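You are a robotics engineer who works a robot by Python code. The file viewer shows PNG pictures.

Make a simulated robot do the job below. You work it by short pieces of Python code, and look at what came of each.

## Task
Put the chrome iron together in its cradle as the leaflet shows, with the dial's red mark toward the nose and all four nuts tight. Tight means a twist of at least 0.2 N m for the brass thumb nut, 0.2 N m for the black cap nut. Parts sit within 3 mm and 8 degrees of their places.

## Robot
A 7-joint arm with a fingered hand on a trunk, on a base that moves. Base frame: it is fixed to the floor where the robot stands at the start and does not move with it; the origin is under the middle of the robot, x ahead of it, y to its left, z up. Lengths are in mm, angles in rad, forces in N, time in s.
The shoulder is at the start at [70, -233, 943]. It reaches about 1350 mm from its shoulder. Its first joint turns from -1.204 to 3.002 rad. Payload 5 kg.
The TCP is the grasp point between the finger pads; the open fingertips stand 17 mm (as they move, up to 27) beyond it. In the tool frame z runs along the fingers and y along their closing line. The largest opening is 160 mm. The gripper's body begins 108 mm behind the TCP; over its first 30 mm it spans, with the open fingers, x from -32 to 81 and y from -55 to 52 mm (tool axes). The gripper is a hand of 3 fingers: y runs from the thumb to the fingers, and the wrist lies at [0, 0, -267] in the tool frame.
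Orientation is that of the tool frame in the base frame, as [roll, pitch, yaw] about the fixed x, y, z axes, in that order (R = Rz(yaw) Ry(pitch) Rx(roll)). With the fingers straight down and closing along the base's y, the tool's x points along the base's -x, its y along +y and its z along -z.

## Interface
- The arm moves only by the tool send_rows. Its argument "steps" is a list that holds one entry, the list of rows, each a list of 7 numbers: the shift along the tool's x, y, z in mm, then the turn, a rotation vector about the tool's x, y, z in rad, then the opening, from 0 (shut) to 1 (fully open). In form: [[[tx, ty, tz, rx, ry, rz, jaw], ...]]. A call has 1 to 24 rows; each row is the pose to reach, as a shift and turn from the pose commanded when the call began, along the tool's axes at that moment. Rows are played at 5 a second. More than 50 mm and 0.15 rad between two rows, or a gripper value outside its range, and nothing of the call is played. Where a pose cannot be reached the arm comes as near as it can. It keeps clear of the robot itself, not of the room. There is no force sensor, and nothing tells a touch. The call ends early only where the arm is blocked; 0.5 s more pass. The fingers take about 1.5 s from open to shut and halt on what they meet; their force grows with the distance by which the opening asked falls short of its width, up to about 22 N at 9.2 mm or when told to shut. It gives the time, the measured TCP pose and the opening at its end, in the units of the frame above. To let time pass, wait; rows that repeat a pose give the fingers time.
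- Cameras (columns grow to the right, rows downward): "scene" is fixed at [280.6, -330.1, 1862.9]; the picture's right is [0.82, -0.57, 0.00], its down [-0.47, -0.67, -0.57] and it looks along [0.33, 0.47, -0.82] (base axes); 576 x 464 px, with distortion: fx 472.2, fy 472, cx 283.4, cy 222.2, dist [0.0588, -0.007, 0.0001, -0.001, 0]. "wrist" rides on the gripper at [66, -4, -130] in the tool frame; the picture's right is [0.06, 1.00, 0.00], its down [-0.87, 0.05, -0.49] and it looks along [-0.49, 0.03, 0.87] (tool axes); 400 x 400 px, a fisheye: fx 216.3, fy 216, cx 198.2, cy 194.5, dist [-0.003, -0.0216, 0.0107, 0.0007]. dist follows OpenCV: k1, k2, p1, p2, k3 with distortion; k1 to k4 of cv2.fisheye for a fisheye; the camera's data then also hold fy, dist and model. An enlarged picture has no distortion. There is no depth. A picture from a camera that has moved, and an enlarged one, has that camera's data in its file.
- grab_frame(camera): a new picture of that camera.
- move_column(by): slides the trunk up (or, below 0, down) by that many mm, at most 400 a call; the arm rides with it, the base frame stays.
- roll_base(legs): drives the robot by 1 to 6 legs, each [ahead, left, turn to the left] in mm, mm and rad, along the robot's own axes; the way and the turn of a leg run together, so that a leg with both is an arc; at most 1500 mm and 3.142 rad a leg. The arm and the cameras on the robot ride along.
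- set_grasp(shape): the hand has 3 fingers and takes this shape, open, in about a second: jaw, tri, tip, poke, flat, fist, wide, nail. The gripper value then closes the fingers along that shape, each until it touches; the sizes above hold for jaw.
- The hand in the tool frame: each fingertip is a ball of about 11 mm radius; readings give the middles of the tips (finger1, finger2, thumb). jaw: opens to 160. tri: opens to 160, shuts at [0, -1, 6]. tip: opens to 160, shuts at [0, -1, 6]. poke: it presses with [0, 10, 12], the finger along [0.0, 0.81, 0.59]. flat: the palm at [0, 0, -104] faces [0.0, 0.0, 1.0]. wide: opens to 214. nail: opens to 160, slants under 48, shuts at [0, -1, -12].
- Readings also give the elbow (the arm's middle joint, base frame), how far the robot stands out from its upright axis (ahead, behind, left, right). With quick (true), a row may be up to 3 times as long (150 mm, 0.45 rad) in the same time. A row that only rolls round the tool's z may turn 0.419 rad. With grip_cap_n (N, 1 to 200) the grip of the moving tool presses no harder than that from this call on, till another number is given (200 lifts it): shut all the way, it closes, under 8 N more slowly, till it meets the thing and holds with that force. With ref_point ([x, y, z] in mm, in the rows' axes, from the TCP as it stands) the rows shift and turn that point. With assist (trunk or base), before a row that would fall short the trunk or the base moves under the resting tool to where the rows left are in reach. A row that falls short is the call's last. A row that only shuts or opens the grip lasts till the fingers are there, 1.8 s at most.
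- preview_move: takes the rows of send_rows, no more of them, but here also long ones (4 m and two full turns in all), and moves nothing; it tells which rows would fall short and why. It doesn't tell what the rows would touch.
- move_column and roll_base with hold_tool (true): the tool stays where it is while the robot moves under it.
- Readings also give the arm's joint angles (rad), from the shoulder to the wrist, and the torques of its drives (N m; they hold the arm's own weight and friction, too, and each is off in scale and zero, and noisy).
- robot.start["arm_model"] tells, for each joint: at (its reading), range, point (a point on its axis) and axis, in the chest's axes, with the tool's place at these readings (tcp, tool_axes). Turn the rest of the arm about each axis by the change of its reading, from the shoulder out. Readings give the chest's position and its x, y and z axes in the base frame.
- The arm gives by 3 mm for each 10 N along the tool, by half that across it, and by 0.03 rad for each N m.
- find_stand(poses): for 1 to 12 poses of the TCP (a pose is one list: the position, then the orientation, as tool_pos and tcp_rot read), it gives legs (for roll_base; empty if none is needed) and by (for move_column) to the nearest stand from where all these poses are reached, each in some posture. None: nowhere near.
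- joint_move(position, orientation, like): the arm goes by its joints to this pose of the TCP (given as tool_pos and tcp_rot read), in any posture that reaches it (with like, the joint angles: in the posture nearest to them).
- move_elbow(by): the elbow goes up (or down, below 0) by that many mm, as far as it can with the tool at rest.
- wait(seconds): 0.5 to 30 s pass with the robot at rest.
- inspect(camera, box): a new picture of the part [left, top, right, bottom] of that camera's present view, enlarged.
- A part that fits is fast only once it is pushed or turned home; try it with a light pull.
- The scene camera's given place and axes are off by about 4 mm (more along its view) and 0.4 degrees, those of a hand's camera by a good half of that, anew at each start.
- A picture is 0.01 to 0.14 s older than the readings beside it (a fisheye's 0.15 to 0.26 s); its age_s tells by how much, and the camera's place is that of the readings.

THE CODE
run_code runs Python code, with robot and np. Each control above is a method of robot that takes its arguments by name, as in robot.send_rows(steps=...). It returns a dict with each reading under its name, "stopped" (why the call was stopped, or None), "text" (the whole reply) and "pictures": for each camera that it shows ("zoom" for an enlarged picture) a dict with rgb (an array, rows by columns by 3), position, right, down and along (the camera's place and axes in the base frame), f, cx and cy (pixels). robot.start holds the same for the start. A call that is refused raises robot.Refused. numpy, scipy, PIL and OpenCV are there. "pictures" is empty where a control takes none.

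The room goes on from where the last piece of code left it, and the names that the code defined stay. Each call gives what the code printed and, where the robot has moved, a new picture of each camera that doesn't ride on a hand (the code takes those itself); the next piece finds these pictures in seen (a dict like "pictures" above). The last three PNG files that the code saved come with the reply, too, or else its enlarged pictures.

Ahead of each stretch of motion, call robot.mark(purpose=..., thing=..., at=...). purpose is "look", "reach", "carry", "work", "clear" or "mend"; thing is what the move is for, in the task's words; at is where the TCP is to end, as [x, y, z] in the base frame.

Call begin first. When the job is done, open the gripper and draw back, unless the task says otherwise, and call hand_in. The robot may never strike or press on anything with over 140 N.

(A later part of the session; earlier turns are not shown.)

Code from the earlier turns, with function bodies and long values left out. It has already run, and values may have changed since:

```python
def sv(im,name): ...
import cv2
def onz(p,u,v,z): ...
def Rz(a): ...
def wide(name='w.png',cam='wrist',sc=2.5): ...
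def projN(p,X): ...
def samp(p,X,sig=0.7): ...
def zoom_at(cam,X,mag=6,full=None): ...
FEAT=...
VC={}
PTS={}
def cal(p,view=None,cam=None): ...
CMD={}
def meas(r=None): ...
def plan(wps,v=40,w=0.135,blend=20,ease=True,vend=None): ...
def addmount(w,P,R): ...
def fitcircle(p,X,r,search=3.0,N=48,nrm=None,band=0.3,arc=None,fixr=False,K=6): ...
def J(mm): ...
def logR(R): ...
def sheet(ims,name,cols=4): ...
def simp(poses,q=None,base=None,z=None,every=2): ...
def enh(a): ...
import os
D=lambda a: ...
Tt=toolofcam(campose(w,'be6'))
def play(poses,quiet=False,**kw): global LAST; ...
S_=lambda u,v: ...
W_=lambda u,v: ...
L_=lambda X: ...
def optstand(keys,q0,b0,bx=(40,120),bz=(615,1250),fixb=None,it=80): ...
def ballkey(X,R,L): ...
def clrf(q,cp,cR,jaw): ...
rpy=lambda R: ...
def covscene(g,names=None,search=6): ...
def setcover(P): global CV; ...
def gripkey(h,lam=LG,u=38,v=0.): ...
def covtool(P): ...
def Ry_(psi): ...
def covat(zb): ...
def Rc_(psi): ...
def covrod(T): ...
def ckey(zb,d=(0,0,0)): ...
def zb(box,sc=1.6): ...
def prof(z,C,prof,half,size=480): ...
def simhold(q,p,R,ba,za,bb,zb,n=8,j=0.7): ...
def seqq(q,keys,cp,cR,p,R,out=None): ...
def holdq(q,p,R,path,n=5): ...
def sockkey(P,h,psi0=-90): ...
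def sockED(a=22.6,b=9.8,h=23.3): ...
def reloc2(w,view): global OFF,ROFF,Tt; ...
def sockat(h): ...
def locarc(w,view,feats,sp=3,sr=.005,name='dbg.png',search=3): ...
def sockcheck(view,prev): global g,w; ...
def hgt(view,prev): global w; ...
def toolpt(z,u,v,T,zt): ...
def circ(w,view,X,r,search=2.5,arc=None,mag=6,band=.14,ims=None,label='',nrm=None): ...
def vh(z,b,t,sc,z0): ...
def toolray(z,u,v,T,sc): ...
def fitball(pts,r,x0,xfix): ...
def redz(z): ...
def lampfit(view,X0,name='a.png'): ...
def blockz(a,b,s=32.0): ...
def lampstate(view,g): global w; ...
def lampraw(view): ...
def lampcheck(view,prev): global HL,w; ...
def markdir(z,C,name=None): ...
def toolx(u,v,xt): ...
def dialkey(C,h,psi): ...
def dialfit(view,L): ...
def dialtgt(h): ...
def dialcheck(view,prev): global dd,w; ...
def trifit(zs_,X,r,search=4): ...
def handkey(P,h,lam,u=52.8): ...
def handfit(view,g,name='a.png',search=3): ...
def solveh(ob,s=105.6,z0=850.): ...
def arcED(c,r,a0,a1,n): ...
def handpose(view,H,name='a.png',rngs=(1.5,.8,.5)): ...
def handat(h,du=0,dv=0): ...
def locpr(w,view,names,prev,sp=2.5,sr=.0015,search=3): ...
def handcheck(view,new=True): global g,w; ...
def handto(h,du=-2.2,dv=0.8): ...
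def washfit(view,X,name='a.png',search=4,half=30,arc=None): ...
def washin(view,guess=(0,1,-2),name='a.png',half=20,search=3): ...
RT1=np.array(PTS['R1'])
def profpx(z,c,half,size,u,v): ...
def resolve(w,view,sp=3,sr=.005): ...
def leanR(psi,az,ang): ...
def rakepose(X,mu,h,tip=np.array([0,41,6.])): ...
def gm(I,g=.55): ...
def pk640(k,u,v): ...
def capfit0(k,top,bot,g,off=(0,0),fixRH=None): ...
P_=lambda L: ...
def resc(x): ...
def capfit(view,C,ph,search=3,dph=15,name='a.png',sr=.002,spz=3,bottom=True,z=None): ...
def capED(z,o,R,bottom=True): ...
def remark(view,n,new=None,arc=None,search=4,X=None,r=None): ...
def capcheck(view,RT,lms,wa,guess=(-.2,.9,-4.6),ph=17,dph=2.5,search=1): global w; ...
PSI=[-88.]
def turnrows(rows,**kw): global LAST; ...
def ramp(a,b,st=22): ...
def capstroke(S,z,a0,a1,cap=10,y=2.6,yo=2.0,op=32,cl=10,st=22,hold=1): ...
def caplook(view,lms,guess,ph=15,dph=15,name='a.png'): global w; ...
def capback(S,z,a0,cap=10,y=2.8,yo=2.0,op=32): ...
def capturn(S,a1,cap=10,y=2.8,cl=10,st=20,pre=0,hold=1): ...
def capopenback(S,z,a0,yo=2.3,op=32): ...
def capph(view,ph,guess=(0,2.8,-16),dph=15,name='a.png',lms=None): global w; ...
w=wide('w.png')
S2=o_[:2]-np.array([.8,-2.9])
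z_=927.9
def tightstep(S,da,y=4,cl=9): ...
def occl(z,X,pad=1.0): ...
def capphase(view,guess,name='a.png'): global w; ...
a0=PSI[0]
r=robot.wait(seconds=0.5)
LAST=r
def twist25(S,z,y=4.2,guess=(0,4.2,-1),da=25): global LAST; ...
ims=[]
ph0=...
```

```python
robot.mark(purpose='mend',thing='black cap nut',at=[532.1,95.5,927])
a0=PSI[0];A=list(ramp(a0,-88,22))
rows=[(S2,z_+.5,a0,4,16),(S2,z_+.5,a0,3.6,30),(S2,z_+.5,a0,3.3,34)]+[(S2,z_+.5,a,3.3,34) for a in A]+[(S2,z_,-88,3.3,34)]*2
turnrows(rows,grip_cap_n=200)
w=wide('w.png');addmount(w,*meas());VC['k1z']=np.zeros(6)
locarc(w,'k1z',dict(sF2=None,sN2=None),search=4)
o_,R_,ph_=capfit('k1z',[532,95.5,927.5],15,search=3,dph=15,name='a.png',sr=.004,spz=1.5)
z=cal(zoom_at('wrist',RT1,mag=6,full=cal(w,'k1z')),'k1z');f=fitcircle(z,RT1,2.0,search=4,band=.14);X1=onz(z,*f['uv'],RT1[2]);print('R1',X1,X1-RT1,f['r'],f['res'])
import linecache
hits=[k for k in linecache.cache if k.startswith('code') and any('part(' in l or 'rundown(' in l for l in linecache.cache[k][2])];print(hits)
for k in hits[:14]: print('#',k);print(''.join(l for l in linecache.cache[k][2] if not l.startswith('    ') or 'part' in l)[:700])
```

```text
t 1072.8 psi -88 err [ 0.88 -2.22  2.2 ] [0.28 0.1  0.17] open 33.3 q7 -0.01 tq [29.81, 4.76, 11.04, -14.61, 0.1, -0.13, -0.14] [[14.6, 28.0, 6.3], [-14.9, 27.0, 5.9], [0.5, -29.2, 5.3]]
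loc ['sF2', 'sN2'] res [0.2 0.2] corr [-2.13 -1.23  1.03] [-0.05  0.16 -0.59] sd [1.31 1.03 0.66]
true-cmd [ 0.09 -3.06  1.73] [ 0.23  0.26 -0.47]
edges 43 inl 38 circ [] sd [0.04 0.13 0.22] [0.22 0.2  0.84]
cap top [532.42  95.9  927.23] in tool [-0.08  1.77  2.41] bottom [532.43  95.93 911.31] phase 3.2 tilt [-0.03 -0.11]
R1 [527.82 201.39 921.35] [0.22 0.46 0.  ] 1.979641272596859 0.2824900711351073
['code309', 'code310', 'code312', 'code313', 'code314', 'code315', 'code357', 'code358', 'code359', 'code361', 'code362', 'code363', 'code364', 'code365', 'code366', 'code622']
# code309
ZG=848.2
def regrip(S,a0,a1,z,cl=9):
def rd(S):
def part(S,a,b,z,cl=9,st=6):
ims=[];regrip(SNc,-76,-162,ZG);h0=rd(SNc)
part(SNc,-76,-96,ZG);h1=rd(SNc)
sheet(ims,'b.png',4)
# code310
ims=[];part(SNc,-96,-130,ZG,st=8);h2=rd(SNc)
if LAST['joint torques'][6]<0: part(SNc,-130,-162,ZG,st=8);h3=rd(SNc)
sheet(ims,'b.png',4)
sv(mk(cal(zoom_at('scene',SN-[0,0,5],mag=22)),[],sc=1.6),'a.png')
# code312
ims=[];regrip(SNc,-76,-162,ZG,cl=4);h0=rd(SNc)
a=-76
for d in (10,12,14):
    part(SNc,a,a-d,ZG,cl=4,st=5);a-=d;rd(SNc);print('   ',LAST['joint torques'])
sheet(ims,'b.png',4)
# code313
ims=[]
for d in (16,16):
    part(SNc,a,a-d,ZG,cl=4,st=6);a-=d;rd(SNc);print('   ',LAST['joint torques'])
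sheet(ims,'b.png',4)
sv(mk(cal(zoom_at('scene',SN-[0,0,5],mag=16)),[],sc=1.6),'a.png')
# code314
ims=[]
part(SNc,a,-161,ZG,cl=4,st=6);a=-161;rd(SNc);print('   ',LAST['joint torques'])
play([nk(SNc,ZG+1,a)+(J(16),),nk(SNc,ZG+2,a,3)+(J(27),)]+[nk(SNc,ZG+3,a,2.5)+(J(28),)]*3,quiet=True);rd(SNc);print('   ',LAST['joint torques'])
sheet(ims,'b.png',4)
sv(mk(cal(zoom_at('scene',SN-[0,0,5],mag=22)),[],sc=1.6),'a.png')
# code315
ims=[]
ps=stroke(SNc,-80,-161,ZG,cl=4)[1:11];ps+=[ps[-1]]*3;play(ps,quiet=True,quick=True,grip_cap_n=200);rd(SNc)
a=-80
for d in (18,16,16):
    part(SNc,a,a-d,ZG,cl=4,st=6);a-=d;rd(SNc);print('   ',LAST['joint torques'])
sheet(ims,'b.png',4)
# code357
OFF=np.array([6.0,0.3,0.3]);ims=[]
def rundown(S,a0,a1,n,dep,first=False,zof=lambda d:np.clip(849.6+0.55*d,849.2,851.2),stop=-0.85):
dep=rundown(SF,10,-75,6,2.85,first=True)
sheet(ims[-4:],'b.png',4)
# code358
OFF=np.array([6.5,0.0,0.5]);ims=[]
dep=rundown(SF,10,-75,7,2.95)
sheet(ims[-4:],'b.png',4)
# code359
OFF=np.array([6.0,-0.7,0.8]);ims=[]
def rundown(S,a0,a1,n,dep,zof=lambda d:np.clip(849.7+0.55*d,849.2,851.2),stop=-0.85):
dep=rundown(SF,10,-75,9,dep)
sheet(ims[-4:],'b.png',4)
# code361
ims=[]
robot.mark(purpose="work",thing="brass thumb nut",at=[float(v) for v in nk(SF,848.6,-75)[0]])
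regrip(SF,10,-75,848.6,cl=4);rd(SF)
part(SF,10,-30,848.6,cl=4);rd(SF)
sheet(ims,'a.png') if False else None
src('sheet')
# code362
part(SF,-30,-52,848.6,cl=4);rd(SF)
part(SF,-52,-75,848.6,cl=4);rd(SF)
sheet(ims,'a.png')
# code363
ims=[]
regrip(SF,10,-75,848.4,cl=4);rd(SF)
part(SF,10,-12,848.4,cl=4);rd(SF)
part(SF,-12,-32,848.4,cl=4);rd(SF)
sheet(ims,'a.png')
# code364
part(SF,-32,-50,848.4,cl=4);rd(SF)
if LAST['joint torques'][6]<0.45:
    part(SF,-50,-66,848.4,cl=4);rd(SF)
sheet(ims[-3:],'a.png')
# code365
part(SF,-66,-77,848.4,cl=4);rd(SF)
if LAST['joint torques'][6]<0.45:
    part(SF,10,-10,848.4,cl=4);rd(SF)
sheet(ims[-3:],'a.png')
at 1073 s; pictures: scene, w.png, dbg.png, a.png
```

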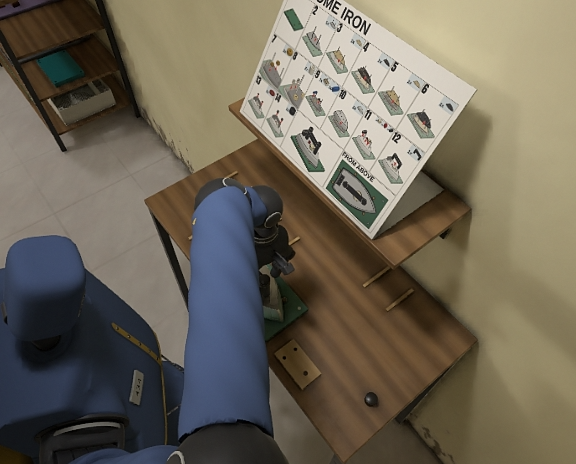

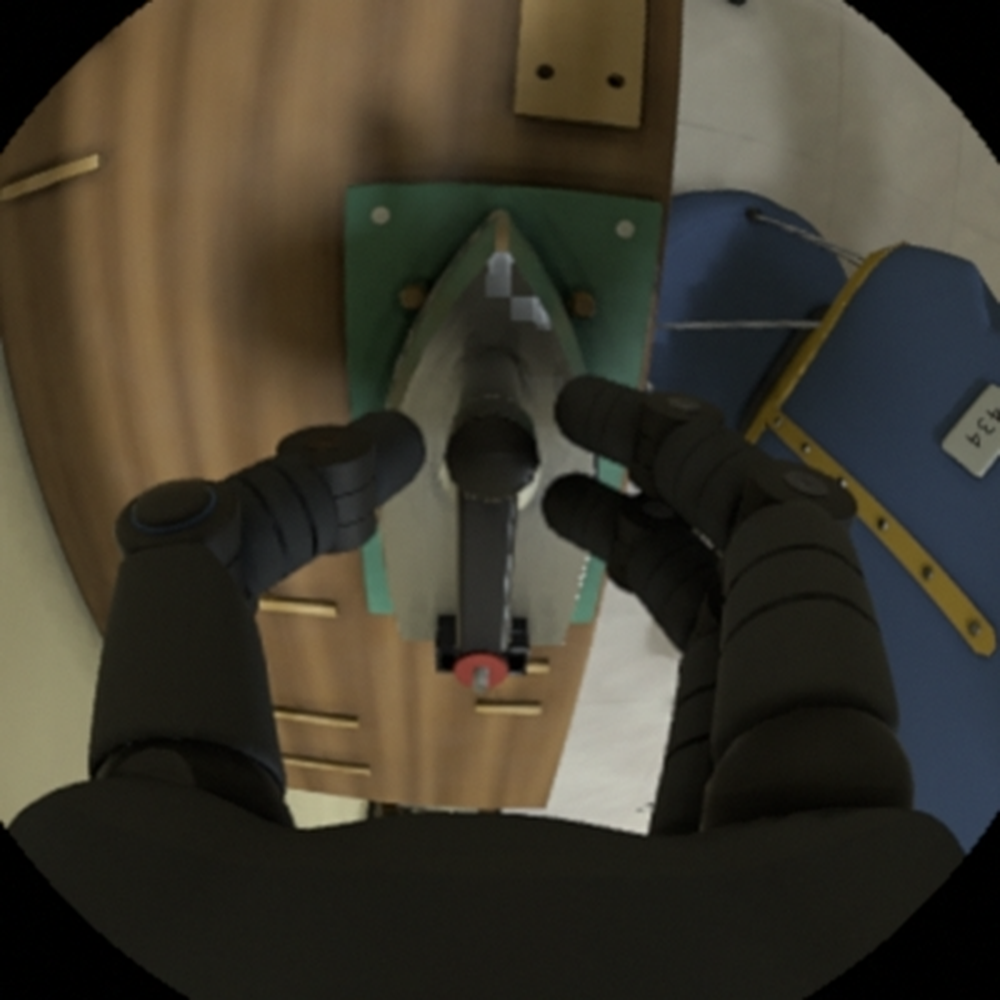

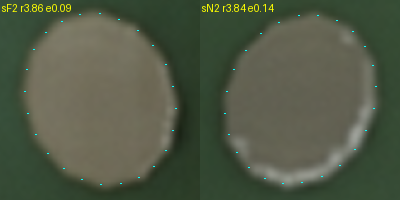

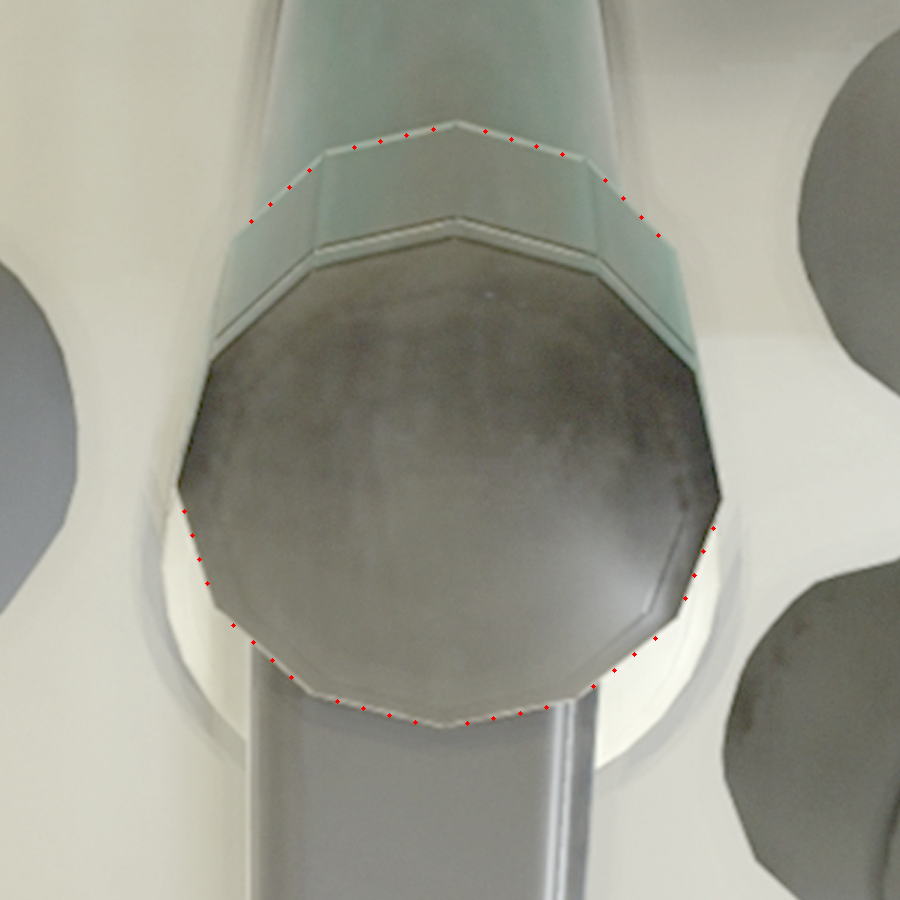

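```python
XO=[0.]
def turnrows(rows,**kw):
    """rows: (S, z, psi, y, opening[, x]) in commanded coordinates; the hand rolls round the upright axis at S"""
    global LAST
    nch=int(np.ceil(len(rows)/24));sz=int(np.ceil(len(rows)/nch))
    for i in range(0,len(rows),sz):
        st=[]
        for S,z_,ps_,y_,o,*x_ in rows[i:i+sz]:
            R=D(ps_);p=np.r_[S[:2],z_]-R@[x_[0] if x_ else XO[0],y_,0];st.append([*map(float,CMD['R'].T@(p-CMD['p'])),0.,0.,float(np.radians(PSI[0]-ps_)),float(J(o))])
        r=robot.send_rows(steps=[st],quick=True,**kw);LAST=r;CMD.update(p=p,R=R,jaw=J(o));PSI[0]=ps_
        pm,Rm=meas(r)
        if r['stopped'] or np.linalg.norm(pm-p)>12: print(r['text']);raise RuntimeError('stopped')
    print('t',r['clock'],'psi',PSI[0],'err',pm-p,np.degrees(logR(Rm@R.T)),'open',r['opening'],'q7',r['joint angles'][6],'tq',r['joint torques'],r['fingertips']);return r
robot.mark(purpose='work',thing='black cap nut',at=[532.1,95.5,925])
S2=o_[:2]-np.array([.6,-3.0]);z_=925.2;XO[0]=2.5
turnrows([(S2,927,-80,3.3,34,.5),(S2,926,-66,3.3,34,1.5),(S2,z_,-60,3.5,30),(S2,z_,-60,3.5,22),(S2,z_,-60,3.5,14),(S2,z_,-60,3.5,4),(S2,z_,-60,3.5,4),(S2,z_,-60,3.5,4)],grip_cap_n=200)
ims=[];ph0,I=capphase('t',(2.2,3.3,-1.5));ims.append(I)
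def twistn(S,z,y,guess,da=25,cl=4):
    global LAST
    turnrows([(S,z,PSI[0]-da,y,cl)],grip_cap_n=200)
    t0=LAST['joint torques'][6];LAST=robot.wait(seconds=0.5);print('   at rest',LAST['joint torques'][6],np.degrees(logR(meas()[1]@CMD['R'].T)))
    ph,I=capphase('t',guess);ims.append(I);return ph,t0
ph,t0=twistn(S2,z_,3.5,(2.2,3.5,-1.5));print('advanced',(ph0-ph+3)%30-3)
sheet(ims,'a.png',3)
```

```text
t 1075.5 psi -60 err [ 1.8  -1.52  0.7 ] [0.17 0.4  0.07] open 18.1 q7 -0.475 tq [30.44, 6.2, 10.99, -14.33, -0.14, 0.38, -0.19] [[14.8, 18.5, 4.8], [-15.3, 15.0, 5.2], [-0.8, -18.0, 4.4]]
true-cmd [ 1.48 -1.16 -0.86] [0.12 0.35 0.03]
psi -60.0 phase 6.0 in hand 6.0 score 3.44 min 3.04 tool [ 1.53  4.07 -1.49]
t 1078.1 psi -85 err [ 0.81 -4.8   1.  ] [0.32 0.29 0.26] open 19.3 q7 -0.058 tq [30.57, 4.62, 12.69, -16.29, 0.89, -0.34, 0.09] [[15.5, 17.7, 4.4], [-15.2, 18.1, 5.3], [-0.8, -18.0, 4.4]]
   at rest 0.12 [0.21 0.23 0.32]
true-cmd [ 1.3  -2.56 -0.61] [0.28 0.36 0.51]
psi -84.5 phase 21.0 in hand 15.5 score 2.65 min 2.57 tool [ 0.49  4.54 -1.48]
advanced 15.0
at 1079 s; pictures: scene, a.png
```

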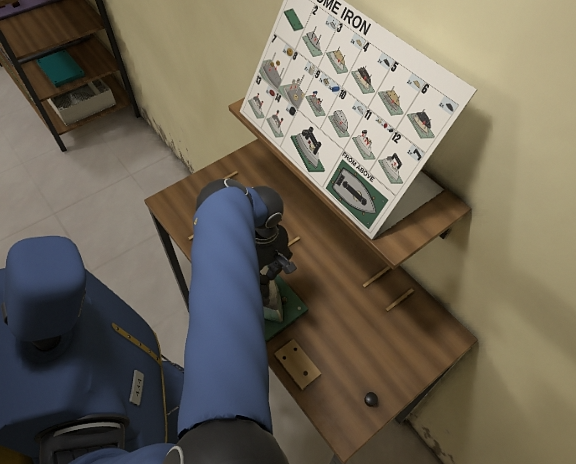

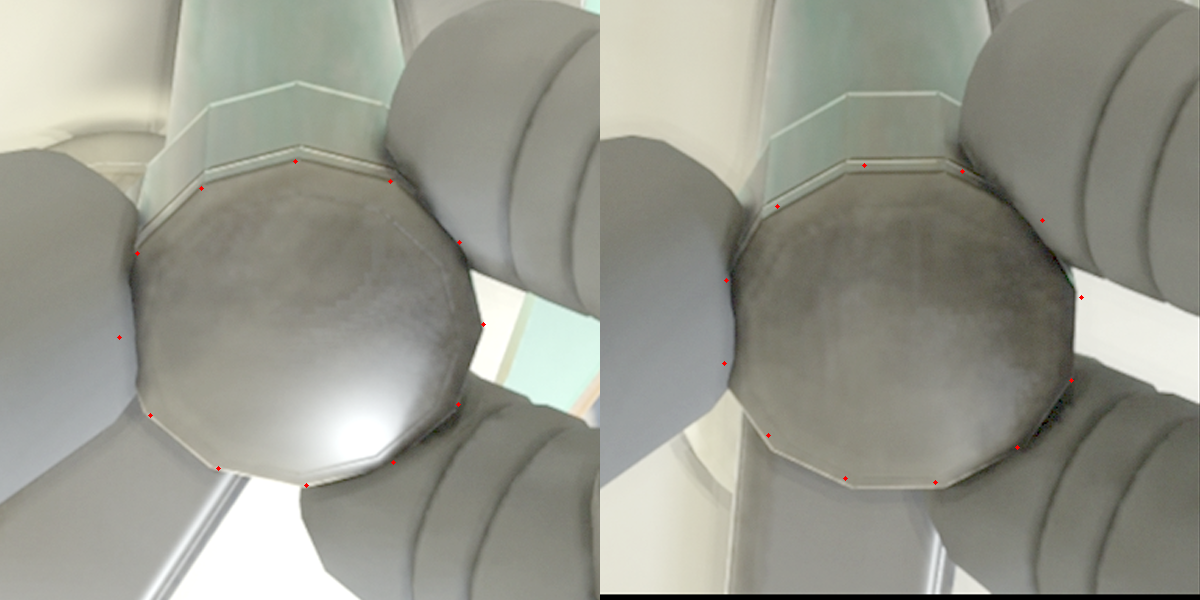

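```python
ims=[];ph,t0=twistn(S2,z_,3.5,(0,4,-1.5));sheet(ims,'a.png',3)
```

```text
t 1079.3 psi -110 err [ 4.53 -4.25  0.3 ] [ 0.05 -0.36  0.39] open 13.3 q7 0.363 tq [30.98, 2.82, 13.63, -13.68, 1.09, 0.84, -0.01] [[14.7, 17.4, 4.9], [-14.2, 8.8, 3.4], [0.4, -13.5, 1.7]]
   at rest -0.07 [ 0.22 -0.06  0.22]
true-cmd [ 2.12 -1.38  1.23] [ 0.07 -0.15  0.28]
psi -109.7 phase 20.0 in hand 9.7 score 2.26 min 2.19 tool [ 1.59  4.28 -1.5 ]
at 1080 s; pictures: scene, a.png
```

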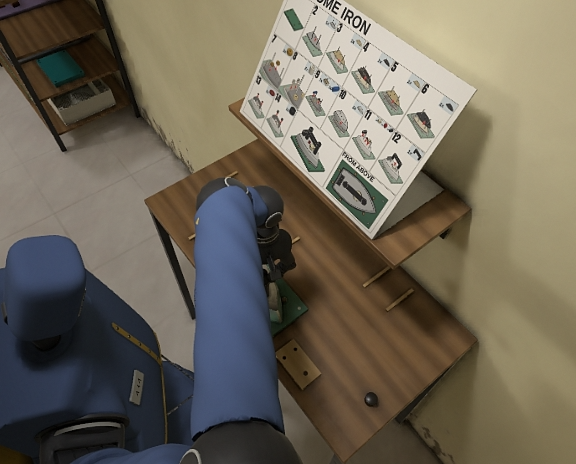

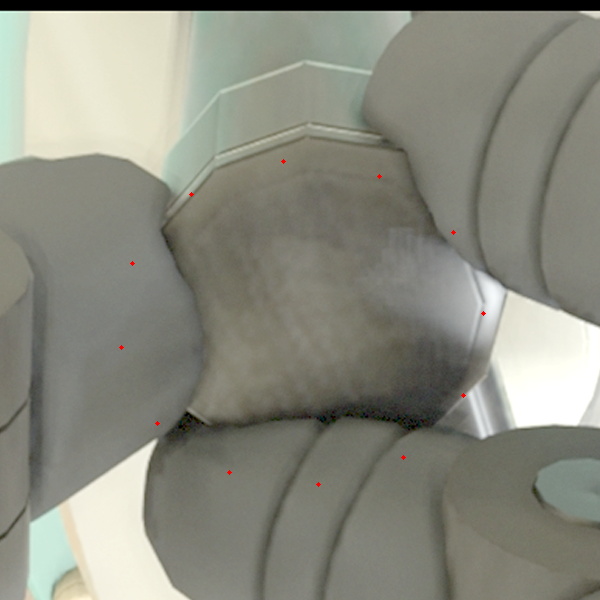

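```python
robot.mark(purpose='clear',thing='black cap nut',at=[532,96,945])
a0=PSI[0];XO[0]=0.
turnrows([(S2,z_,a0,3.5,16,2),(S2,z_+1,a0,3.3,32,1),(S2,z_+6,a0+4,3.3,38,0),(S2,z_+16,-96,3.3,40,0),(S2,z_+22,-92,3.3,40,0),(S2,z_+22,-92,3.3,40,0),(S2,z_+22,-92,3.3,40,0)],grip_cap_n=200)
w=wide('w.png');addmount(w,*meas());VC['k1A']=np.zeros(6)
locarc(w,'k1A',dict(sF2=None,sN2=None),search=4)
o_,R_,ph_=capfit('k1A',[532,95.5,927.3],15,search=3,dph=15,name='a.png',sr=.004,spz=1.5);CAP2=(o_.copy(),ph_)
z=cal(zoom_at('wrist',RT1,mag=6,full=cal(w,'k1A')),'k1A');f=fitcircle(z,RT1,2.0,search=4,band=.14);X1=onz(z,*f['uv'],RT1[2]);print('R1',X1,X1-RT1,f['r'],f['res'])
```

```text
t 1082.3 psi -92 err [ 2.88 -0.89  1.4 ] [0.52 0.13 0.33] open 38.8 q7 0.035 tq [29.17, 4.11, 10.89, -14.8, -0.02, -0.11, -0.2] [[15.7, 30.0, 6.4], [-15.0, 30.3, 6.2], [0.5, -30.9, 4.7]]
loc ['sF2', 'sN2'] res [0.2 0.2] corr [-2.4  -1.94 -0.48] [-0.08  0.2  -0.68] sd [1.4  1.1  0.73]
true-cmd [ 0.31 -2.14 -0.46] [ 0.43  0.51 -0.35]
edges 47 inl 42 circ [] sd [0.03 0.13 0.24] [0.22 0.18 0.77]
cap top [530.67  95.27 927.63] in tool [ 1.72  4.52 19.14] bottom [530.65  95.28 911.71] phase 19.6 tilt [ 0.08 -0.04]
R1 [528.51 201.13 921.35] [0.9 0.2 0. ] 1.9803176931479638 0.3156449982292636
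at 1082 s; pictures: scene, w.png, dbg.png, a.png
```

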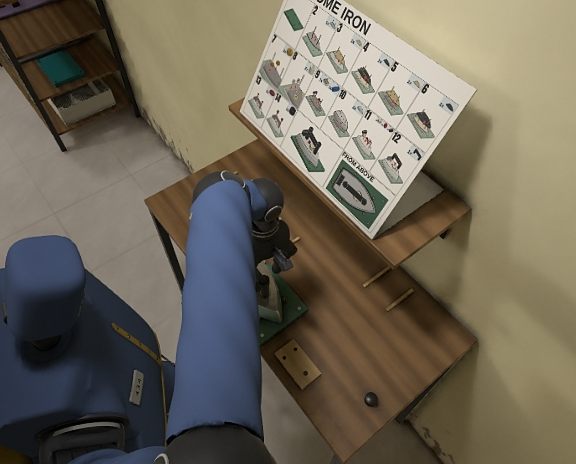

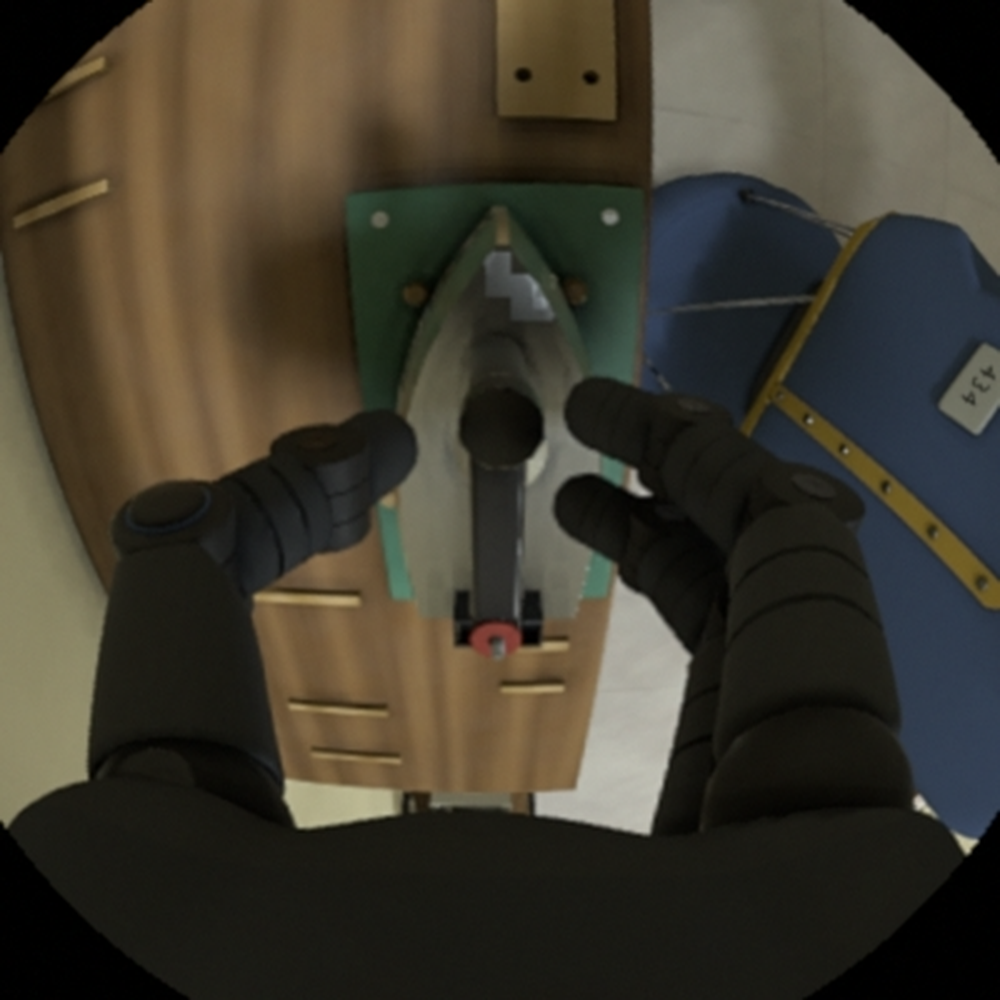

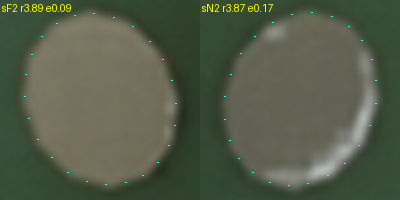

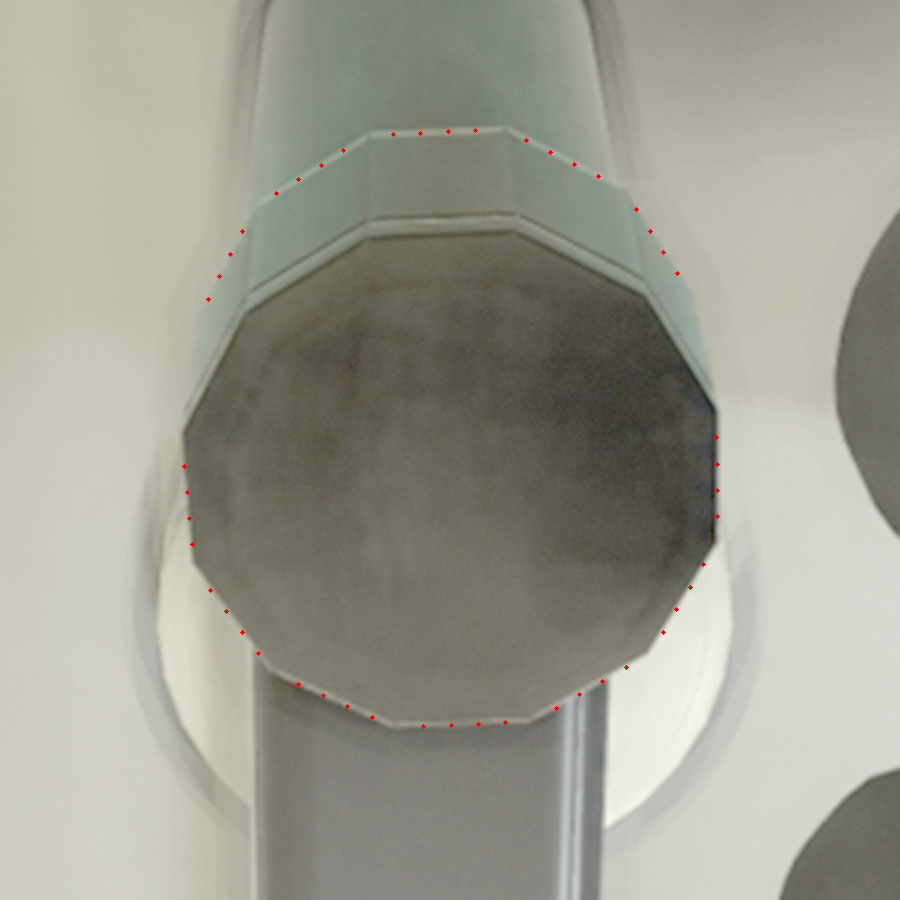

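```python
robot.mark(purpose='reach',thing='second black cap nut',at=[595.3,-218.1,810.5])
r=robot.set_grasp(shape='nail');LAST=r;CMD['jaw']=1.0
R=D(-96.6);CP2=np.array([595.3,-218.1,815.5]);hov=CP2+[0,0,10]-R@[0,1,0]-[2.6,-1.0,-1.0]
ps=plan([([555,-30,935],D(-94),J(90),42),(hov+[-6,24,28],R,J(40),42),(hov,R,J(38),14)])
simp(ps,None,None,None,0)
play(ps+[ps[-1]]*2,grip_cap_n=200);print(LAST['fingertips'])
w=wide('w.png');addmount(w,*meas());VC['k2a']=np.zeros(6);reloc2(w,'k2a')
o_,R_,ph_=capfit('k2a',CP2,8.4,search=4,dph=2.5)
```

```text
worst {'shelf': 61, 'wall': 214, 'rods': 82, 'table': 64, 'back': 317, 'cover': 130, 'm': 26}
t 1086.2 pos [594.2, -217.3, 824.1] rot [-3.14, 0.007, -1.68] open 38.2 stopped None
  q [ 2.53  0.6  -2.23  2.08 -1.16  0.64 -0.48] elbow [217.0, -431.3, 1283.1] base [76.7, 188.7, -0.376] chest z 899.6 shelf: 160.0 146.0 148.0
  err [ 0.51 -0.09 -2.4 ] [ 0.39 -0.14  0.34] {'shelf': 99, 'wall': 212, 'rods': 272, 'table': 65, 'back': 321, 'cover': 214}
[[15.5, 29.1, -11.7], [-14.8, 28.2, -12.3], [-0.2, -31.9, -13.0]]
true-cmd [ 0.81  0.72 -2.06] [ 0.29 -0.07  0.34]
edges 39 inl 36 circ [] sd [0.03 0.13 0.23] [0.11 0.11 0.8 ]
cap top [ 594.76 -218.01  816.86] in tool [ 1.52 -0.42  7.57] bottom [ 594.76 -218.01  800.94] phase 8.0 tilt [ 0.02 -0.01]
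at 1086 s; pictures: scene, w.png, a.png
```

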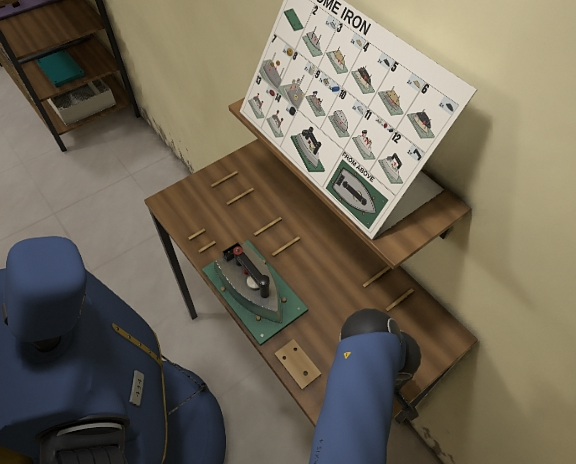

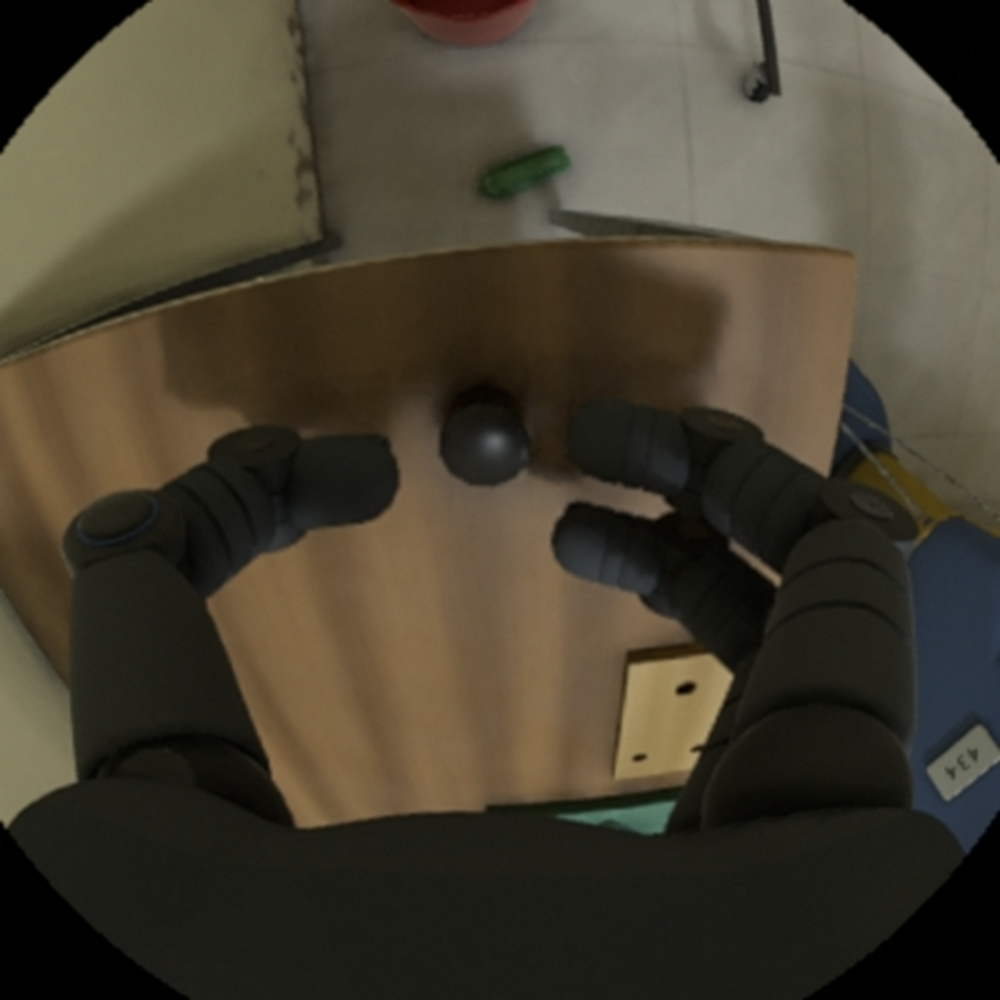

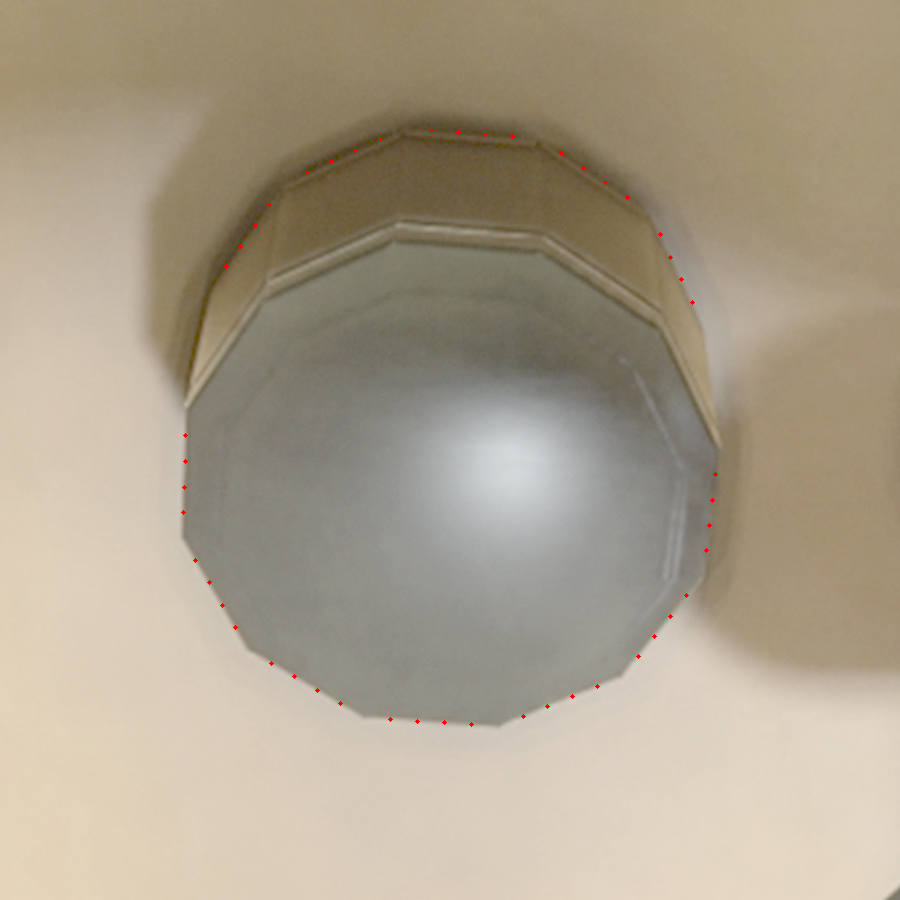

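```python
p=CMD['p']+R@[-0.2,-1.6,13.7]
ps=plan([(p+[0,0,7],R,J(38),7),(p,R,J(34),6)]);play(ps+[ps[-1]])
w=wide('w.png');os.remove('w.png');addmount(w,*meas());VC['k2b']=np.zeros(6);reloc2(w,'k2b')
o_,R_,ph_=capfit('k2b',Tt[0]+Tt[1]@[0,1,-5],8,search=3.5,dph=2.5)
zs=robot.inspect(camera='scene',box=[196,236,316,348])['pictures']['zoom'];sv(gm(cv2.resize(zs['rgb'],None,fx=2.2,fy=2.2,interpolation=cv2.INTER_CUBIC),.75),'b.png')
```

```text
t 1087.5 pos [596.5, -218.6, 810.1] rot [-3.14, 0.007, -1.68] open 33.6 stopped None
  q [ 2.51  0.6  -2.23  2.08 -1.15  0.62 -0.48] elbow [224.6, -434.8, 1274.0] base [76.7, 188.7, -0.376] chest z 899.6 shelf: 155.0 146.0 149.0
  err [ 1.19 -1.4  -2.7 ] [ 0.39 -0.14  0.34] {'shelf': 95, 'wall': 209, 'rods': 272, 'table': 51, 'back': 323, 'cover': 213}
true-cmd [ 1.89 -0.78 -3.05] [ 0.3  -0.15  0.33]
edges 43 inl 40 circ [] sd [0.03 0.1  0.18] [0.11 0.11 0.78]
cap top [ 595.12 -218.76  815.39] in tool [ 0.96  1.97 -5.65] bottom [ 595.12 -218.75  799.47] phase 8.4 tilt [ 0.01 -0.01]
at 1088 s; pictures: scene, a.png, b.png
```

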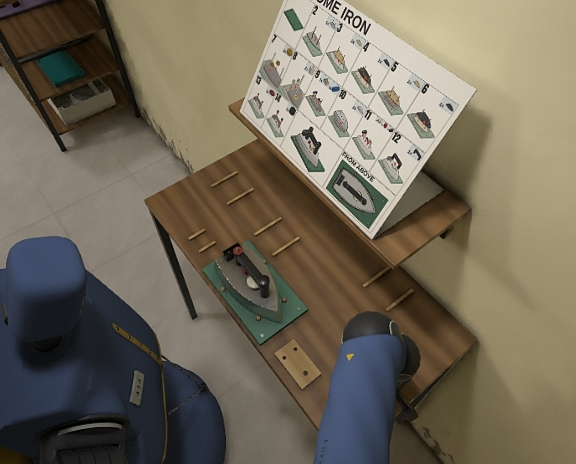

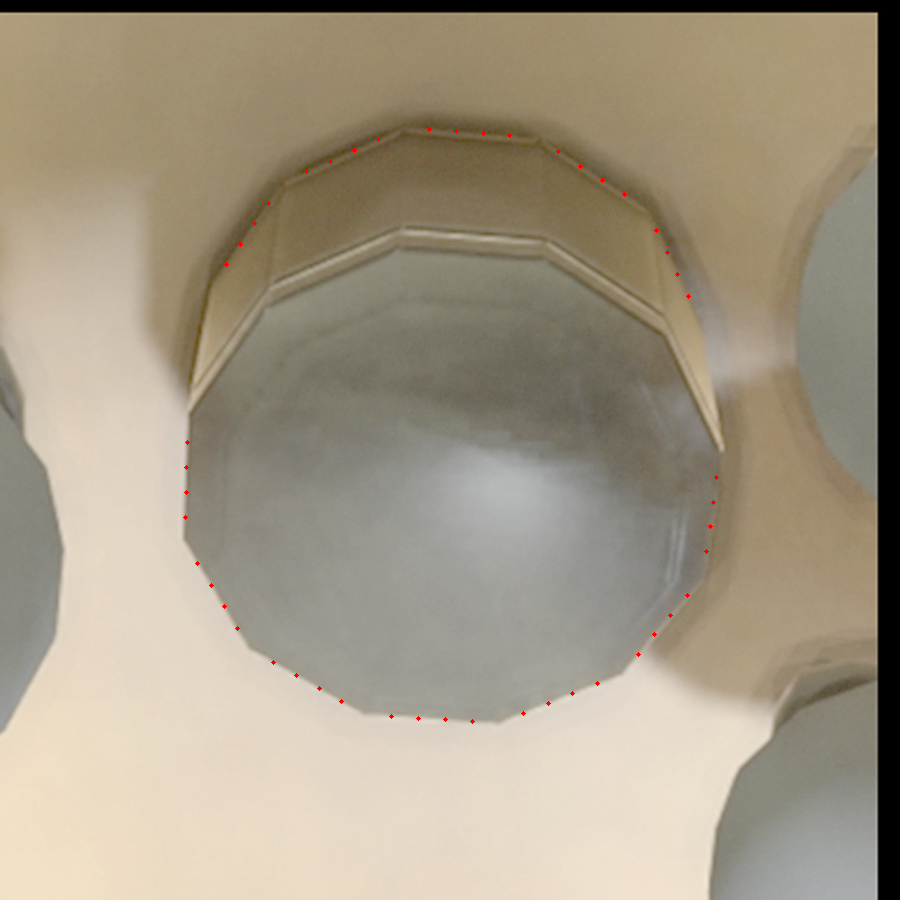

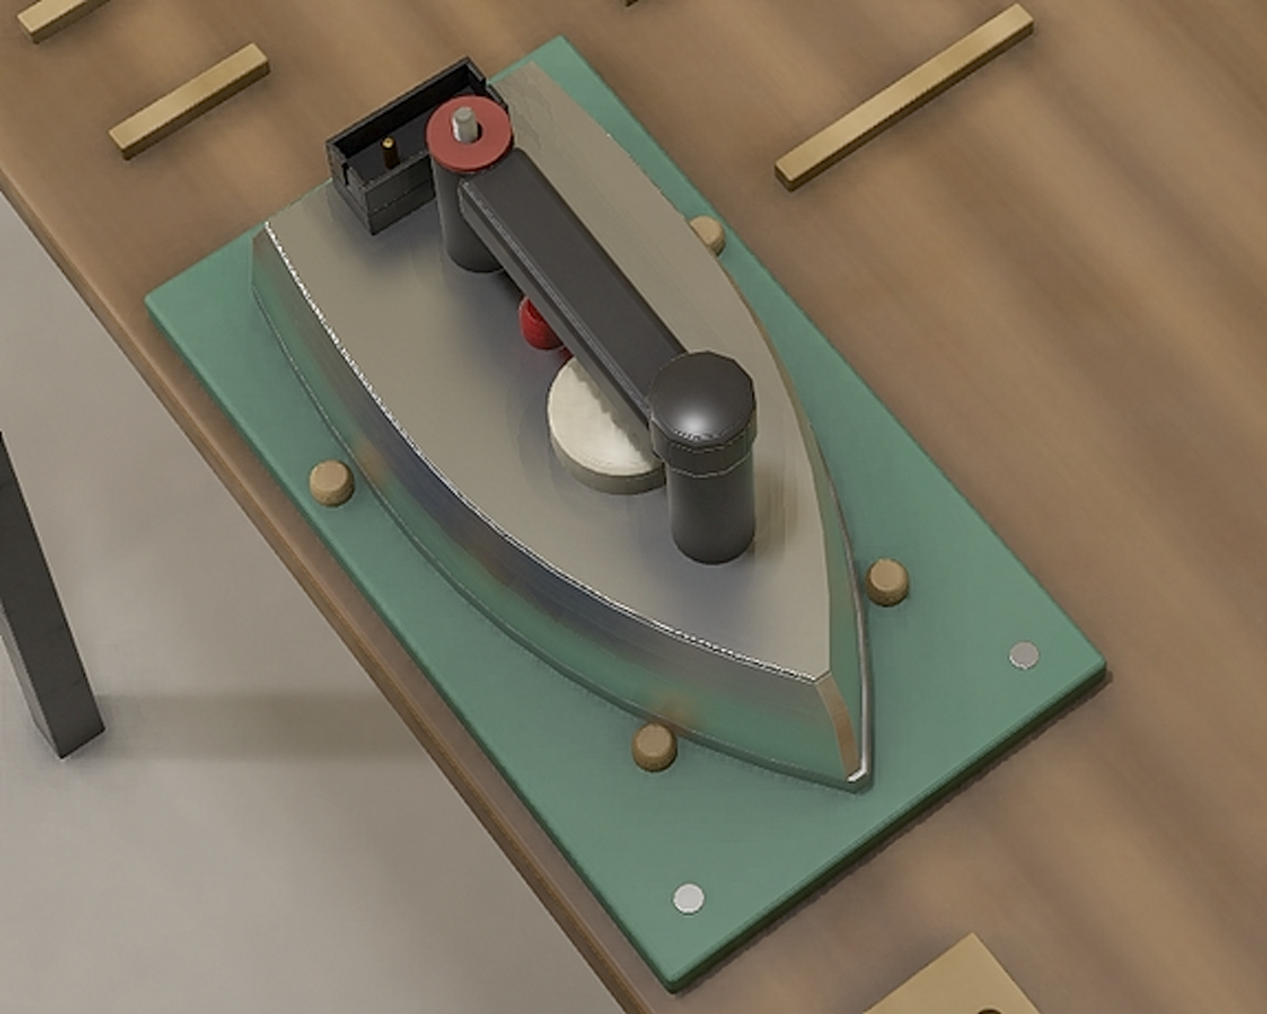

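```python
p=CMD['p']+R@[0.5,0.5,-0.5]
play([(p,R,J(28)),(p,R,J(24))]+[(p,R,0.)]*4,grip_cap_n=6,quiet=True);print(LAST['fingertips'],LAST['opening'])
robot.mark(purpose='carry',thing='second black cap nut',at=[528.5,201.1,927])
play([(p+[0,0,d],R,0.) for d in (2,7,14,20,23,23)]);print(LAST['fingertips'])
w=wide('w.png');os.remove('w.png');addmount(w,*meas());VC['k2d']=np.zeros(6);reloc2(w,'k2d')
o_,R_,ph_=capfit('k2d',Tt[0]+Tt[1]@[0.3,1,-5.2],8.4,search=2,dph=5,name='a.png',sr=.004)
```

```text
[[15.0, 17.6, -12.6], [-15.0, 16.9, -11.6], [0.3, -19.7, -13.0]] 13.9
t 1091.6 pos [599.0, -218.5, 832.7] rot [-3.142, 0.007, -1.68] open 13.9 stopped None
  q [ 2.54  0.6  -2.22  2.06 -1.18  0.65 -0.5 ] elbow [217.8, -429.9, 1281.1] base [76.7, 188.7, -0.376] chest z 899.6 shelf: 159.0 144.0 145.0
  err [ 4.25 -0.86 -3.6 ] [ 0.4  -0.02  0.34] {'shelf': 99, 'wall': 209, 'rods': 272, 'table': 74, 'back': 320, 'cover': 215}
[[15.0, 17.6, -12.6], [-15.0, 16.9, -11.6], [0.3, -19.7, -13.0]]
true-cmd [ 2.94  0.21 -3.16] [ 0.36 -0.24  0.35]
edges 29 inl 28 circ [] sd [0.05 0.14 0.22] [0.23 0.22 0.95]
cap top [ 596.25 -218.22  837.95] in tool [ 0.91  1.33 -4.83] bottom [ 596.25 -218.21  822.03] phase 10.8 tilt [ 0.02 -0.01]
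at 1092 s; pictures: scene, a.png
```

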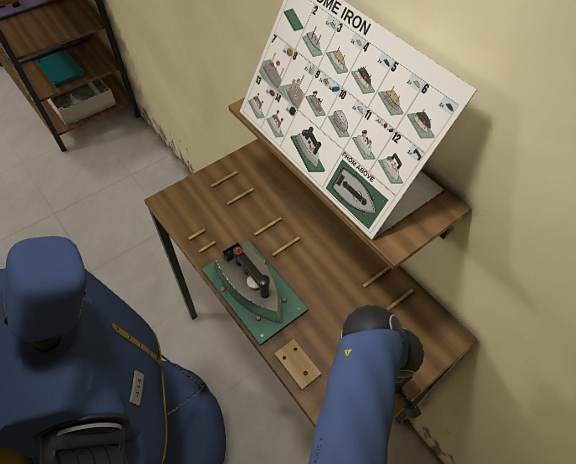

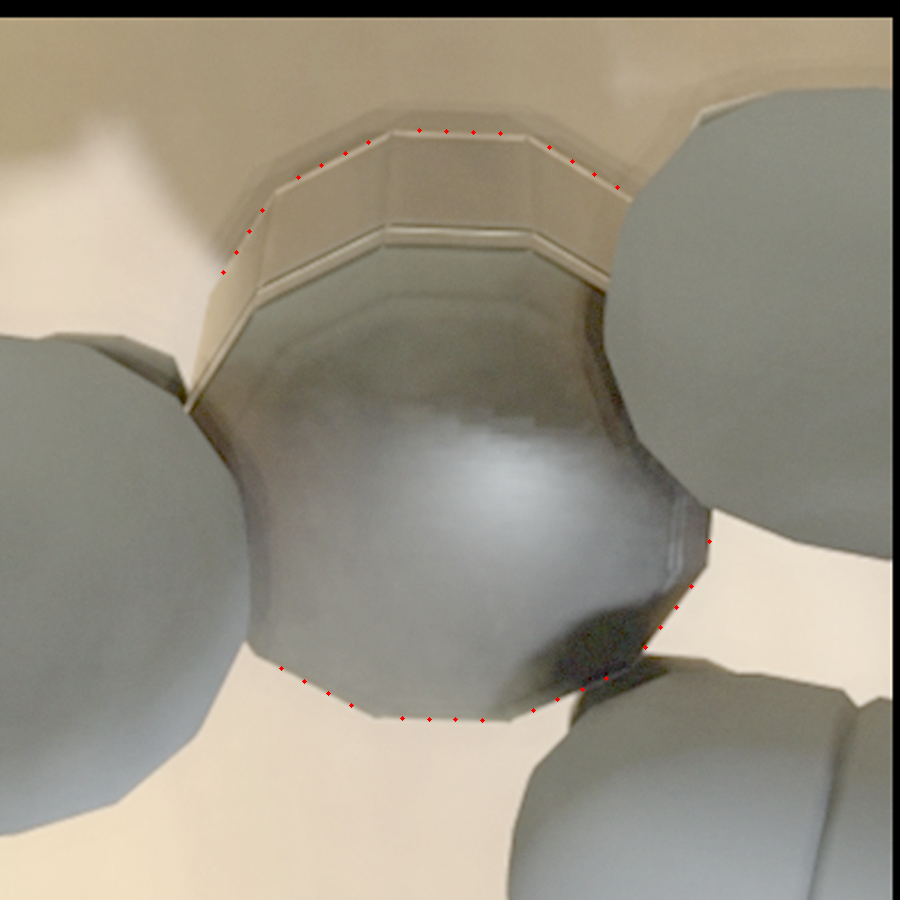

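```python
RT1=np.array([528.5,201.13,921.35]);FEAT['R1']=(RT1,)+tuple(FEAT['R1'][1:]);PTS['R1']=RT1
R=D(-88);KB=np.array([0.7,1.3,11.1])
tgt=RT1+[0,0,2]-R@KB-np.array([0.0,-2.8,-1.0])
pre=tgt+R@[36,0,-11]
ps=plan([([575,-140,895],D(-94),0.,22),([540,30,958],R,0.,34),([532,110,958],R,0.,30),(pre,R,0.,18)])
simp(ps,None,None,None,0);print([(p_[1].round(),p_[2].round()) for p_,_,_ in ps[-9:]])
play(ps+[ps[-1]]*2);print(LAST['fingertips'])
w=wide('w.png');addmount(w,*meas());VC['k2e']=np.zeros(6)
locarc(w,'k2e',dict(R1=None,sF2=None,sN2=None),search=4)
o_,R_,ph_=capfit('k2e',Tt[0]+Tt[1]@[0.9,1.3,-4.8],19.4,search=2,dph=5,name='a.png',sr=.004,spz=.3)
KB=Tt[1].T@(o_-15.92*R_[:,2]-Tt[0]);print('bottom in tool',KB)
oF,RF,phF=capfit('k2e',CAP2[0],CAP2[1],search=2,dph=5,name='b.png',sr=.002,spz=1)
remark('k2e','wa1',X=RT1-[0,0,9.5],r=10.95,arc=np.radians([5,175]),search=1.5)
```

```text
worst {'shelf': 64, 'wall': 226, 'rods': 77, 'table': 81, 'back': 320, 'cover': 127, 'm': 28}
[(np.float64(-16.0), np.float64(941.0)), (np.float64(15.0), np.float64(952.0)), (np.float64(45.0), np.float64(958.0)), (np.float64(75.0), np.float64(958.0)), (np.float64(104.0), np.float64(958.0)), (np.float64(125.0), np.float64(955.0)), (np.float64(142.0), np.float64(952.0)), (np.float64(160.0), np.float64(948.0)), (np.float64(169.0), np.float64(946.0))]
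t 1095.5 pos [531.2, 165.1, 946.8] rot [3.138, 0.007, -1.532] open 13.8 stopped None
  q [ 2.6   0.19 -1.72  2.05 -1.03  0.91  0.06] elbow [298.4, -224.3, 1376.0] base [76.7, 188.7, -0.376] chest z 899.6 shelf: 245.0 152.0 134.0
  err [ 0.17 -3.6   0.35] [0.39 0.22 0.22] {'shelf': 90, 'wall': 255, 'rods': 88, 'table': 186, 'back': 350, 'cover': 130}
[[15.0, 17.6, -12.6], [-14.9, 14.4, -11.8], [0.3, -19.7, -13.0]]
loc ['R1', 'sF2', 'sN2'] res [0.  0.1 0.2] corr [-0.06 -1.7  -0.43] [-0.09  0.22 -0.7 ] sd [0.46 0.92 0.85]
true-cmd [ 0.55 -4.92 -0.73] [ 0.27  0.37 -0.43]
edges 23 inl 20 circ [] sd [0.06 0.12 0.2 ] [0.23 0.22 1.1 ]
cap top [530.39 163.19 950.37] in tool [ 0.53  1.23 -4.64] bottom [530.38 163.2  934.45] phase 19.4 tilt [ 0.05 -0.04]
bottom in tool [ 0.6   1.14 11.28]
edges 45 inl 43 circ [] sd [0.03 0.03 0.2 ] [0.11 0.11 0.63]
cap top [530.58  95.45 928.6 ] in tool [68.36  2.76 16.8 ] bottom [530.58  95.45 912.68] phase 19.0 tilt [-0. -0.]
wa1 [529.28 201.06 911.85] moved [ 0.78 -0.07  0.  ] r 10.76 e 0.25
at 1096 s; pictures: scene, dbg.png, a.png, b.png
```

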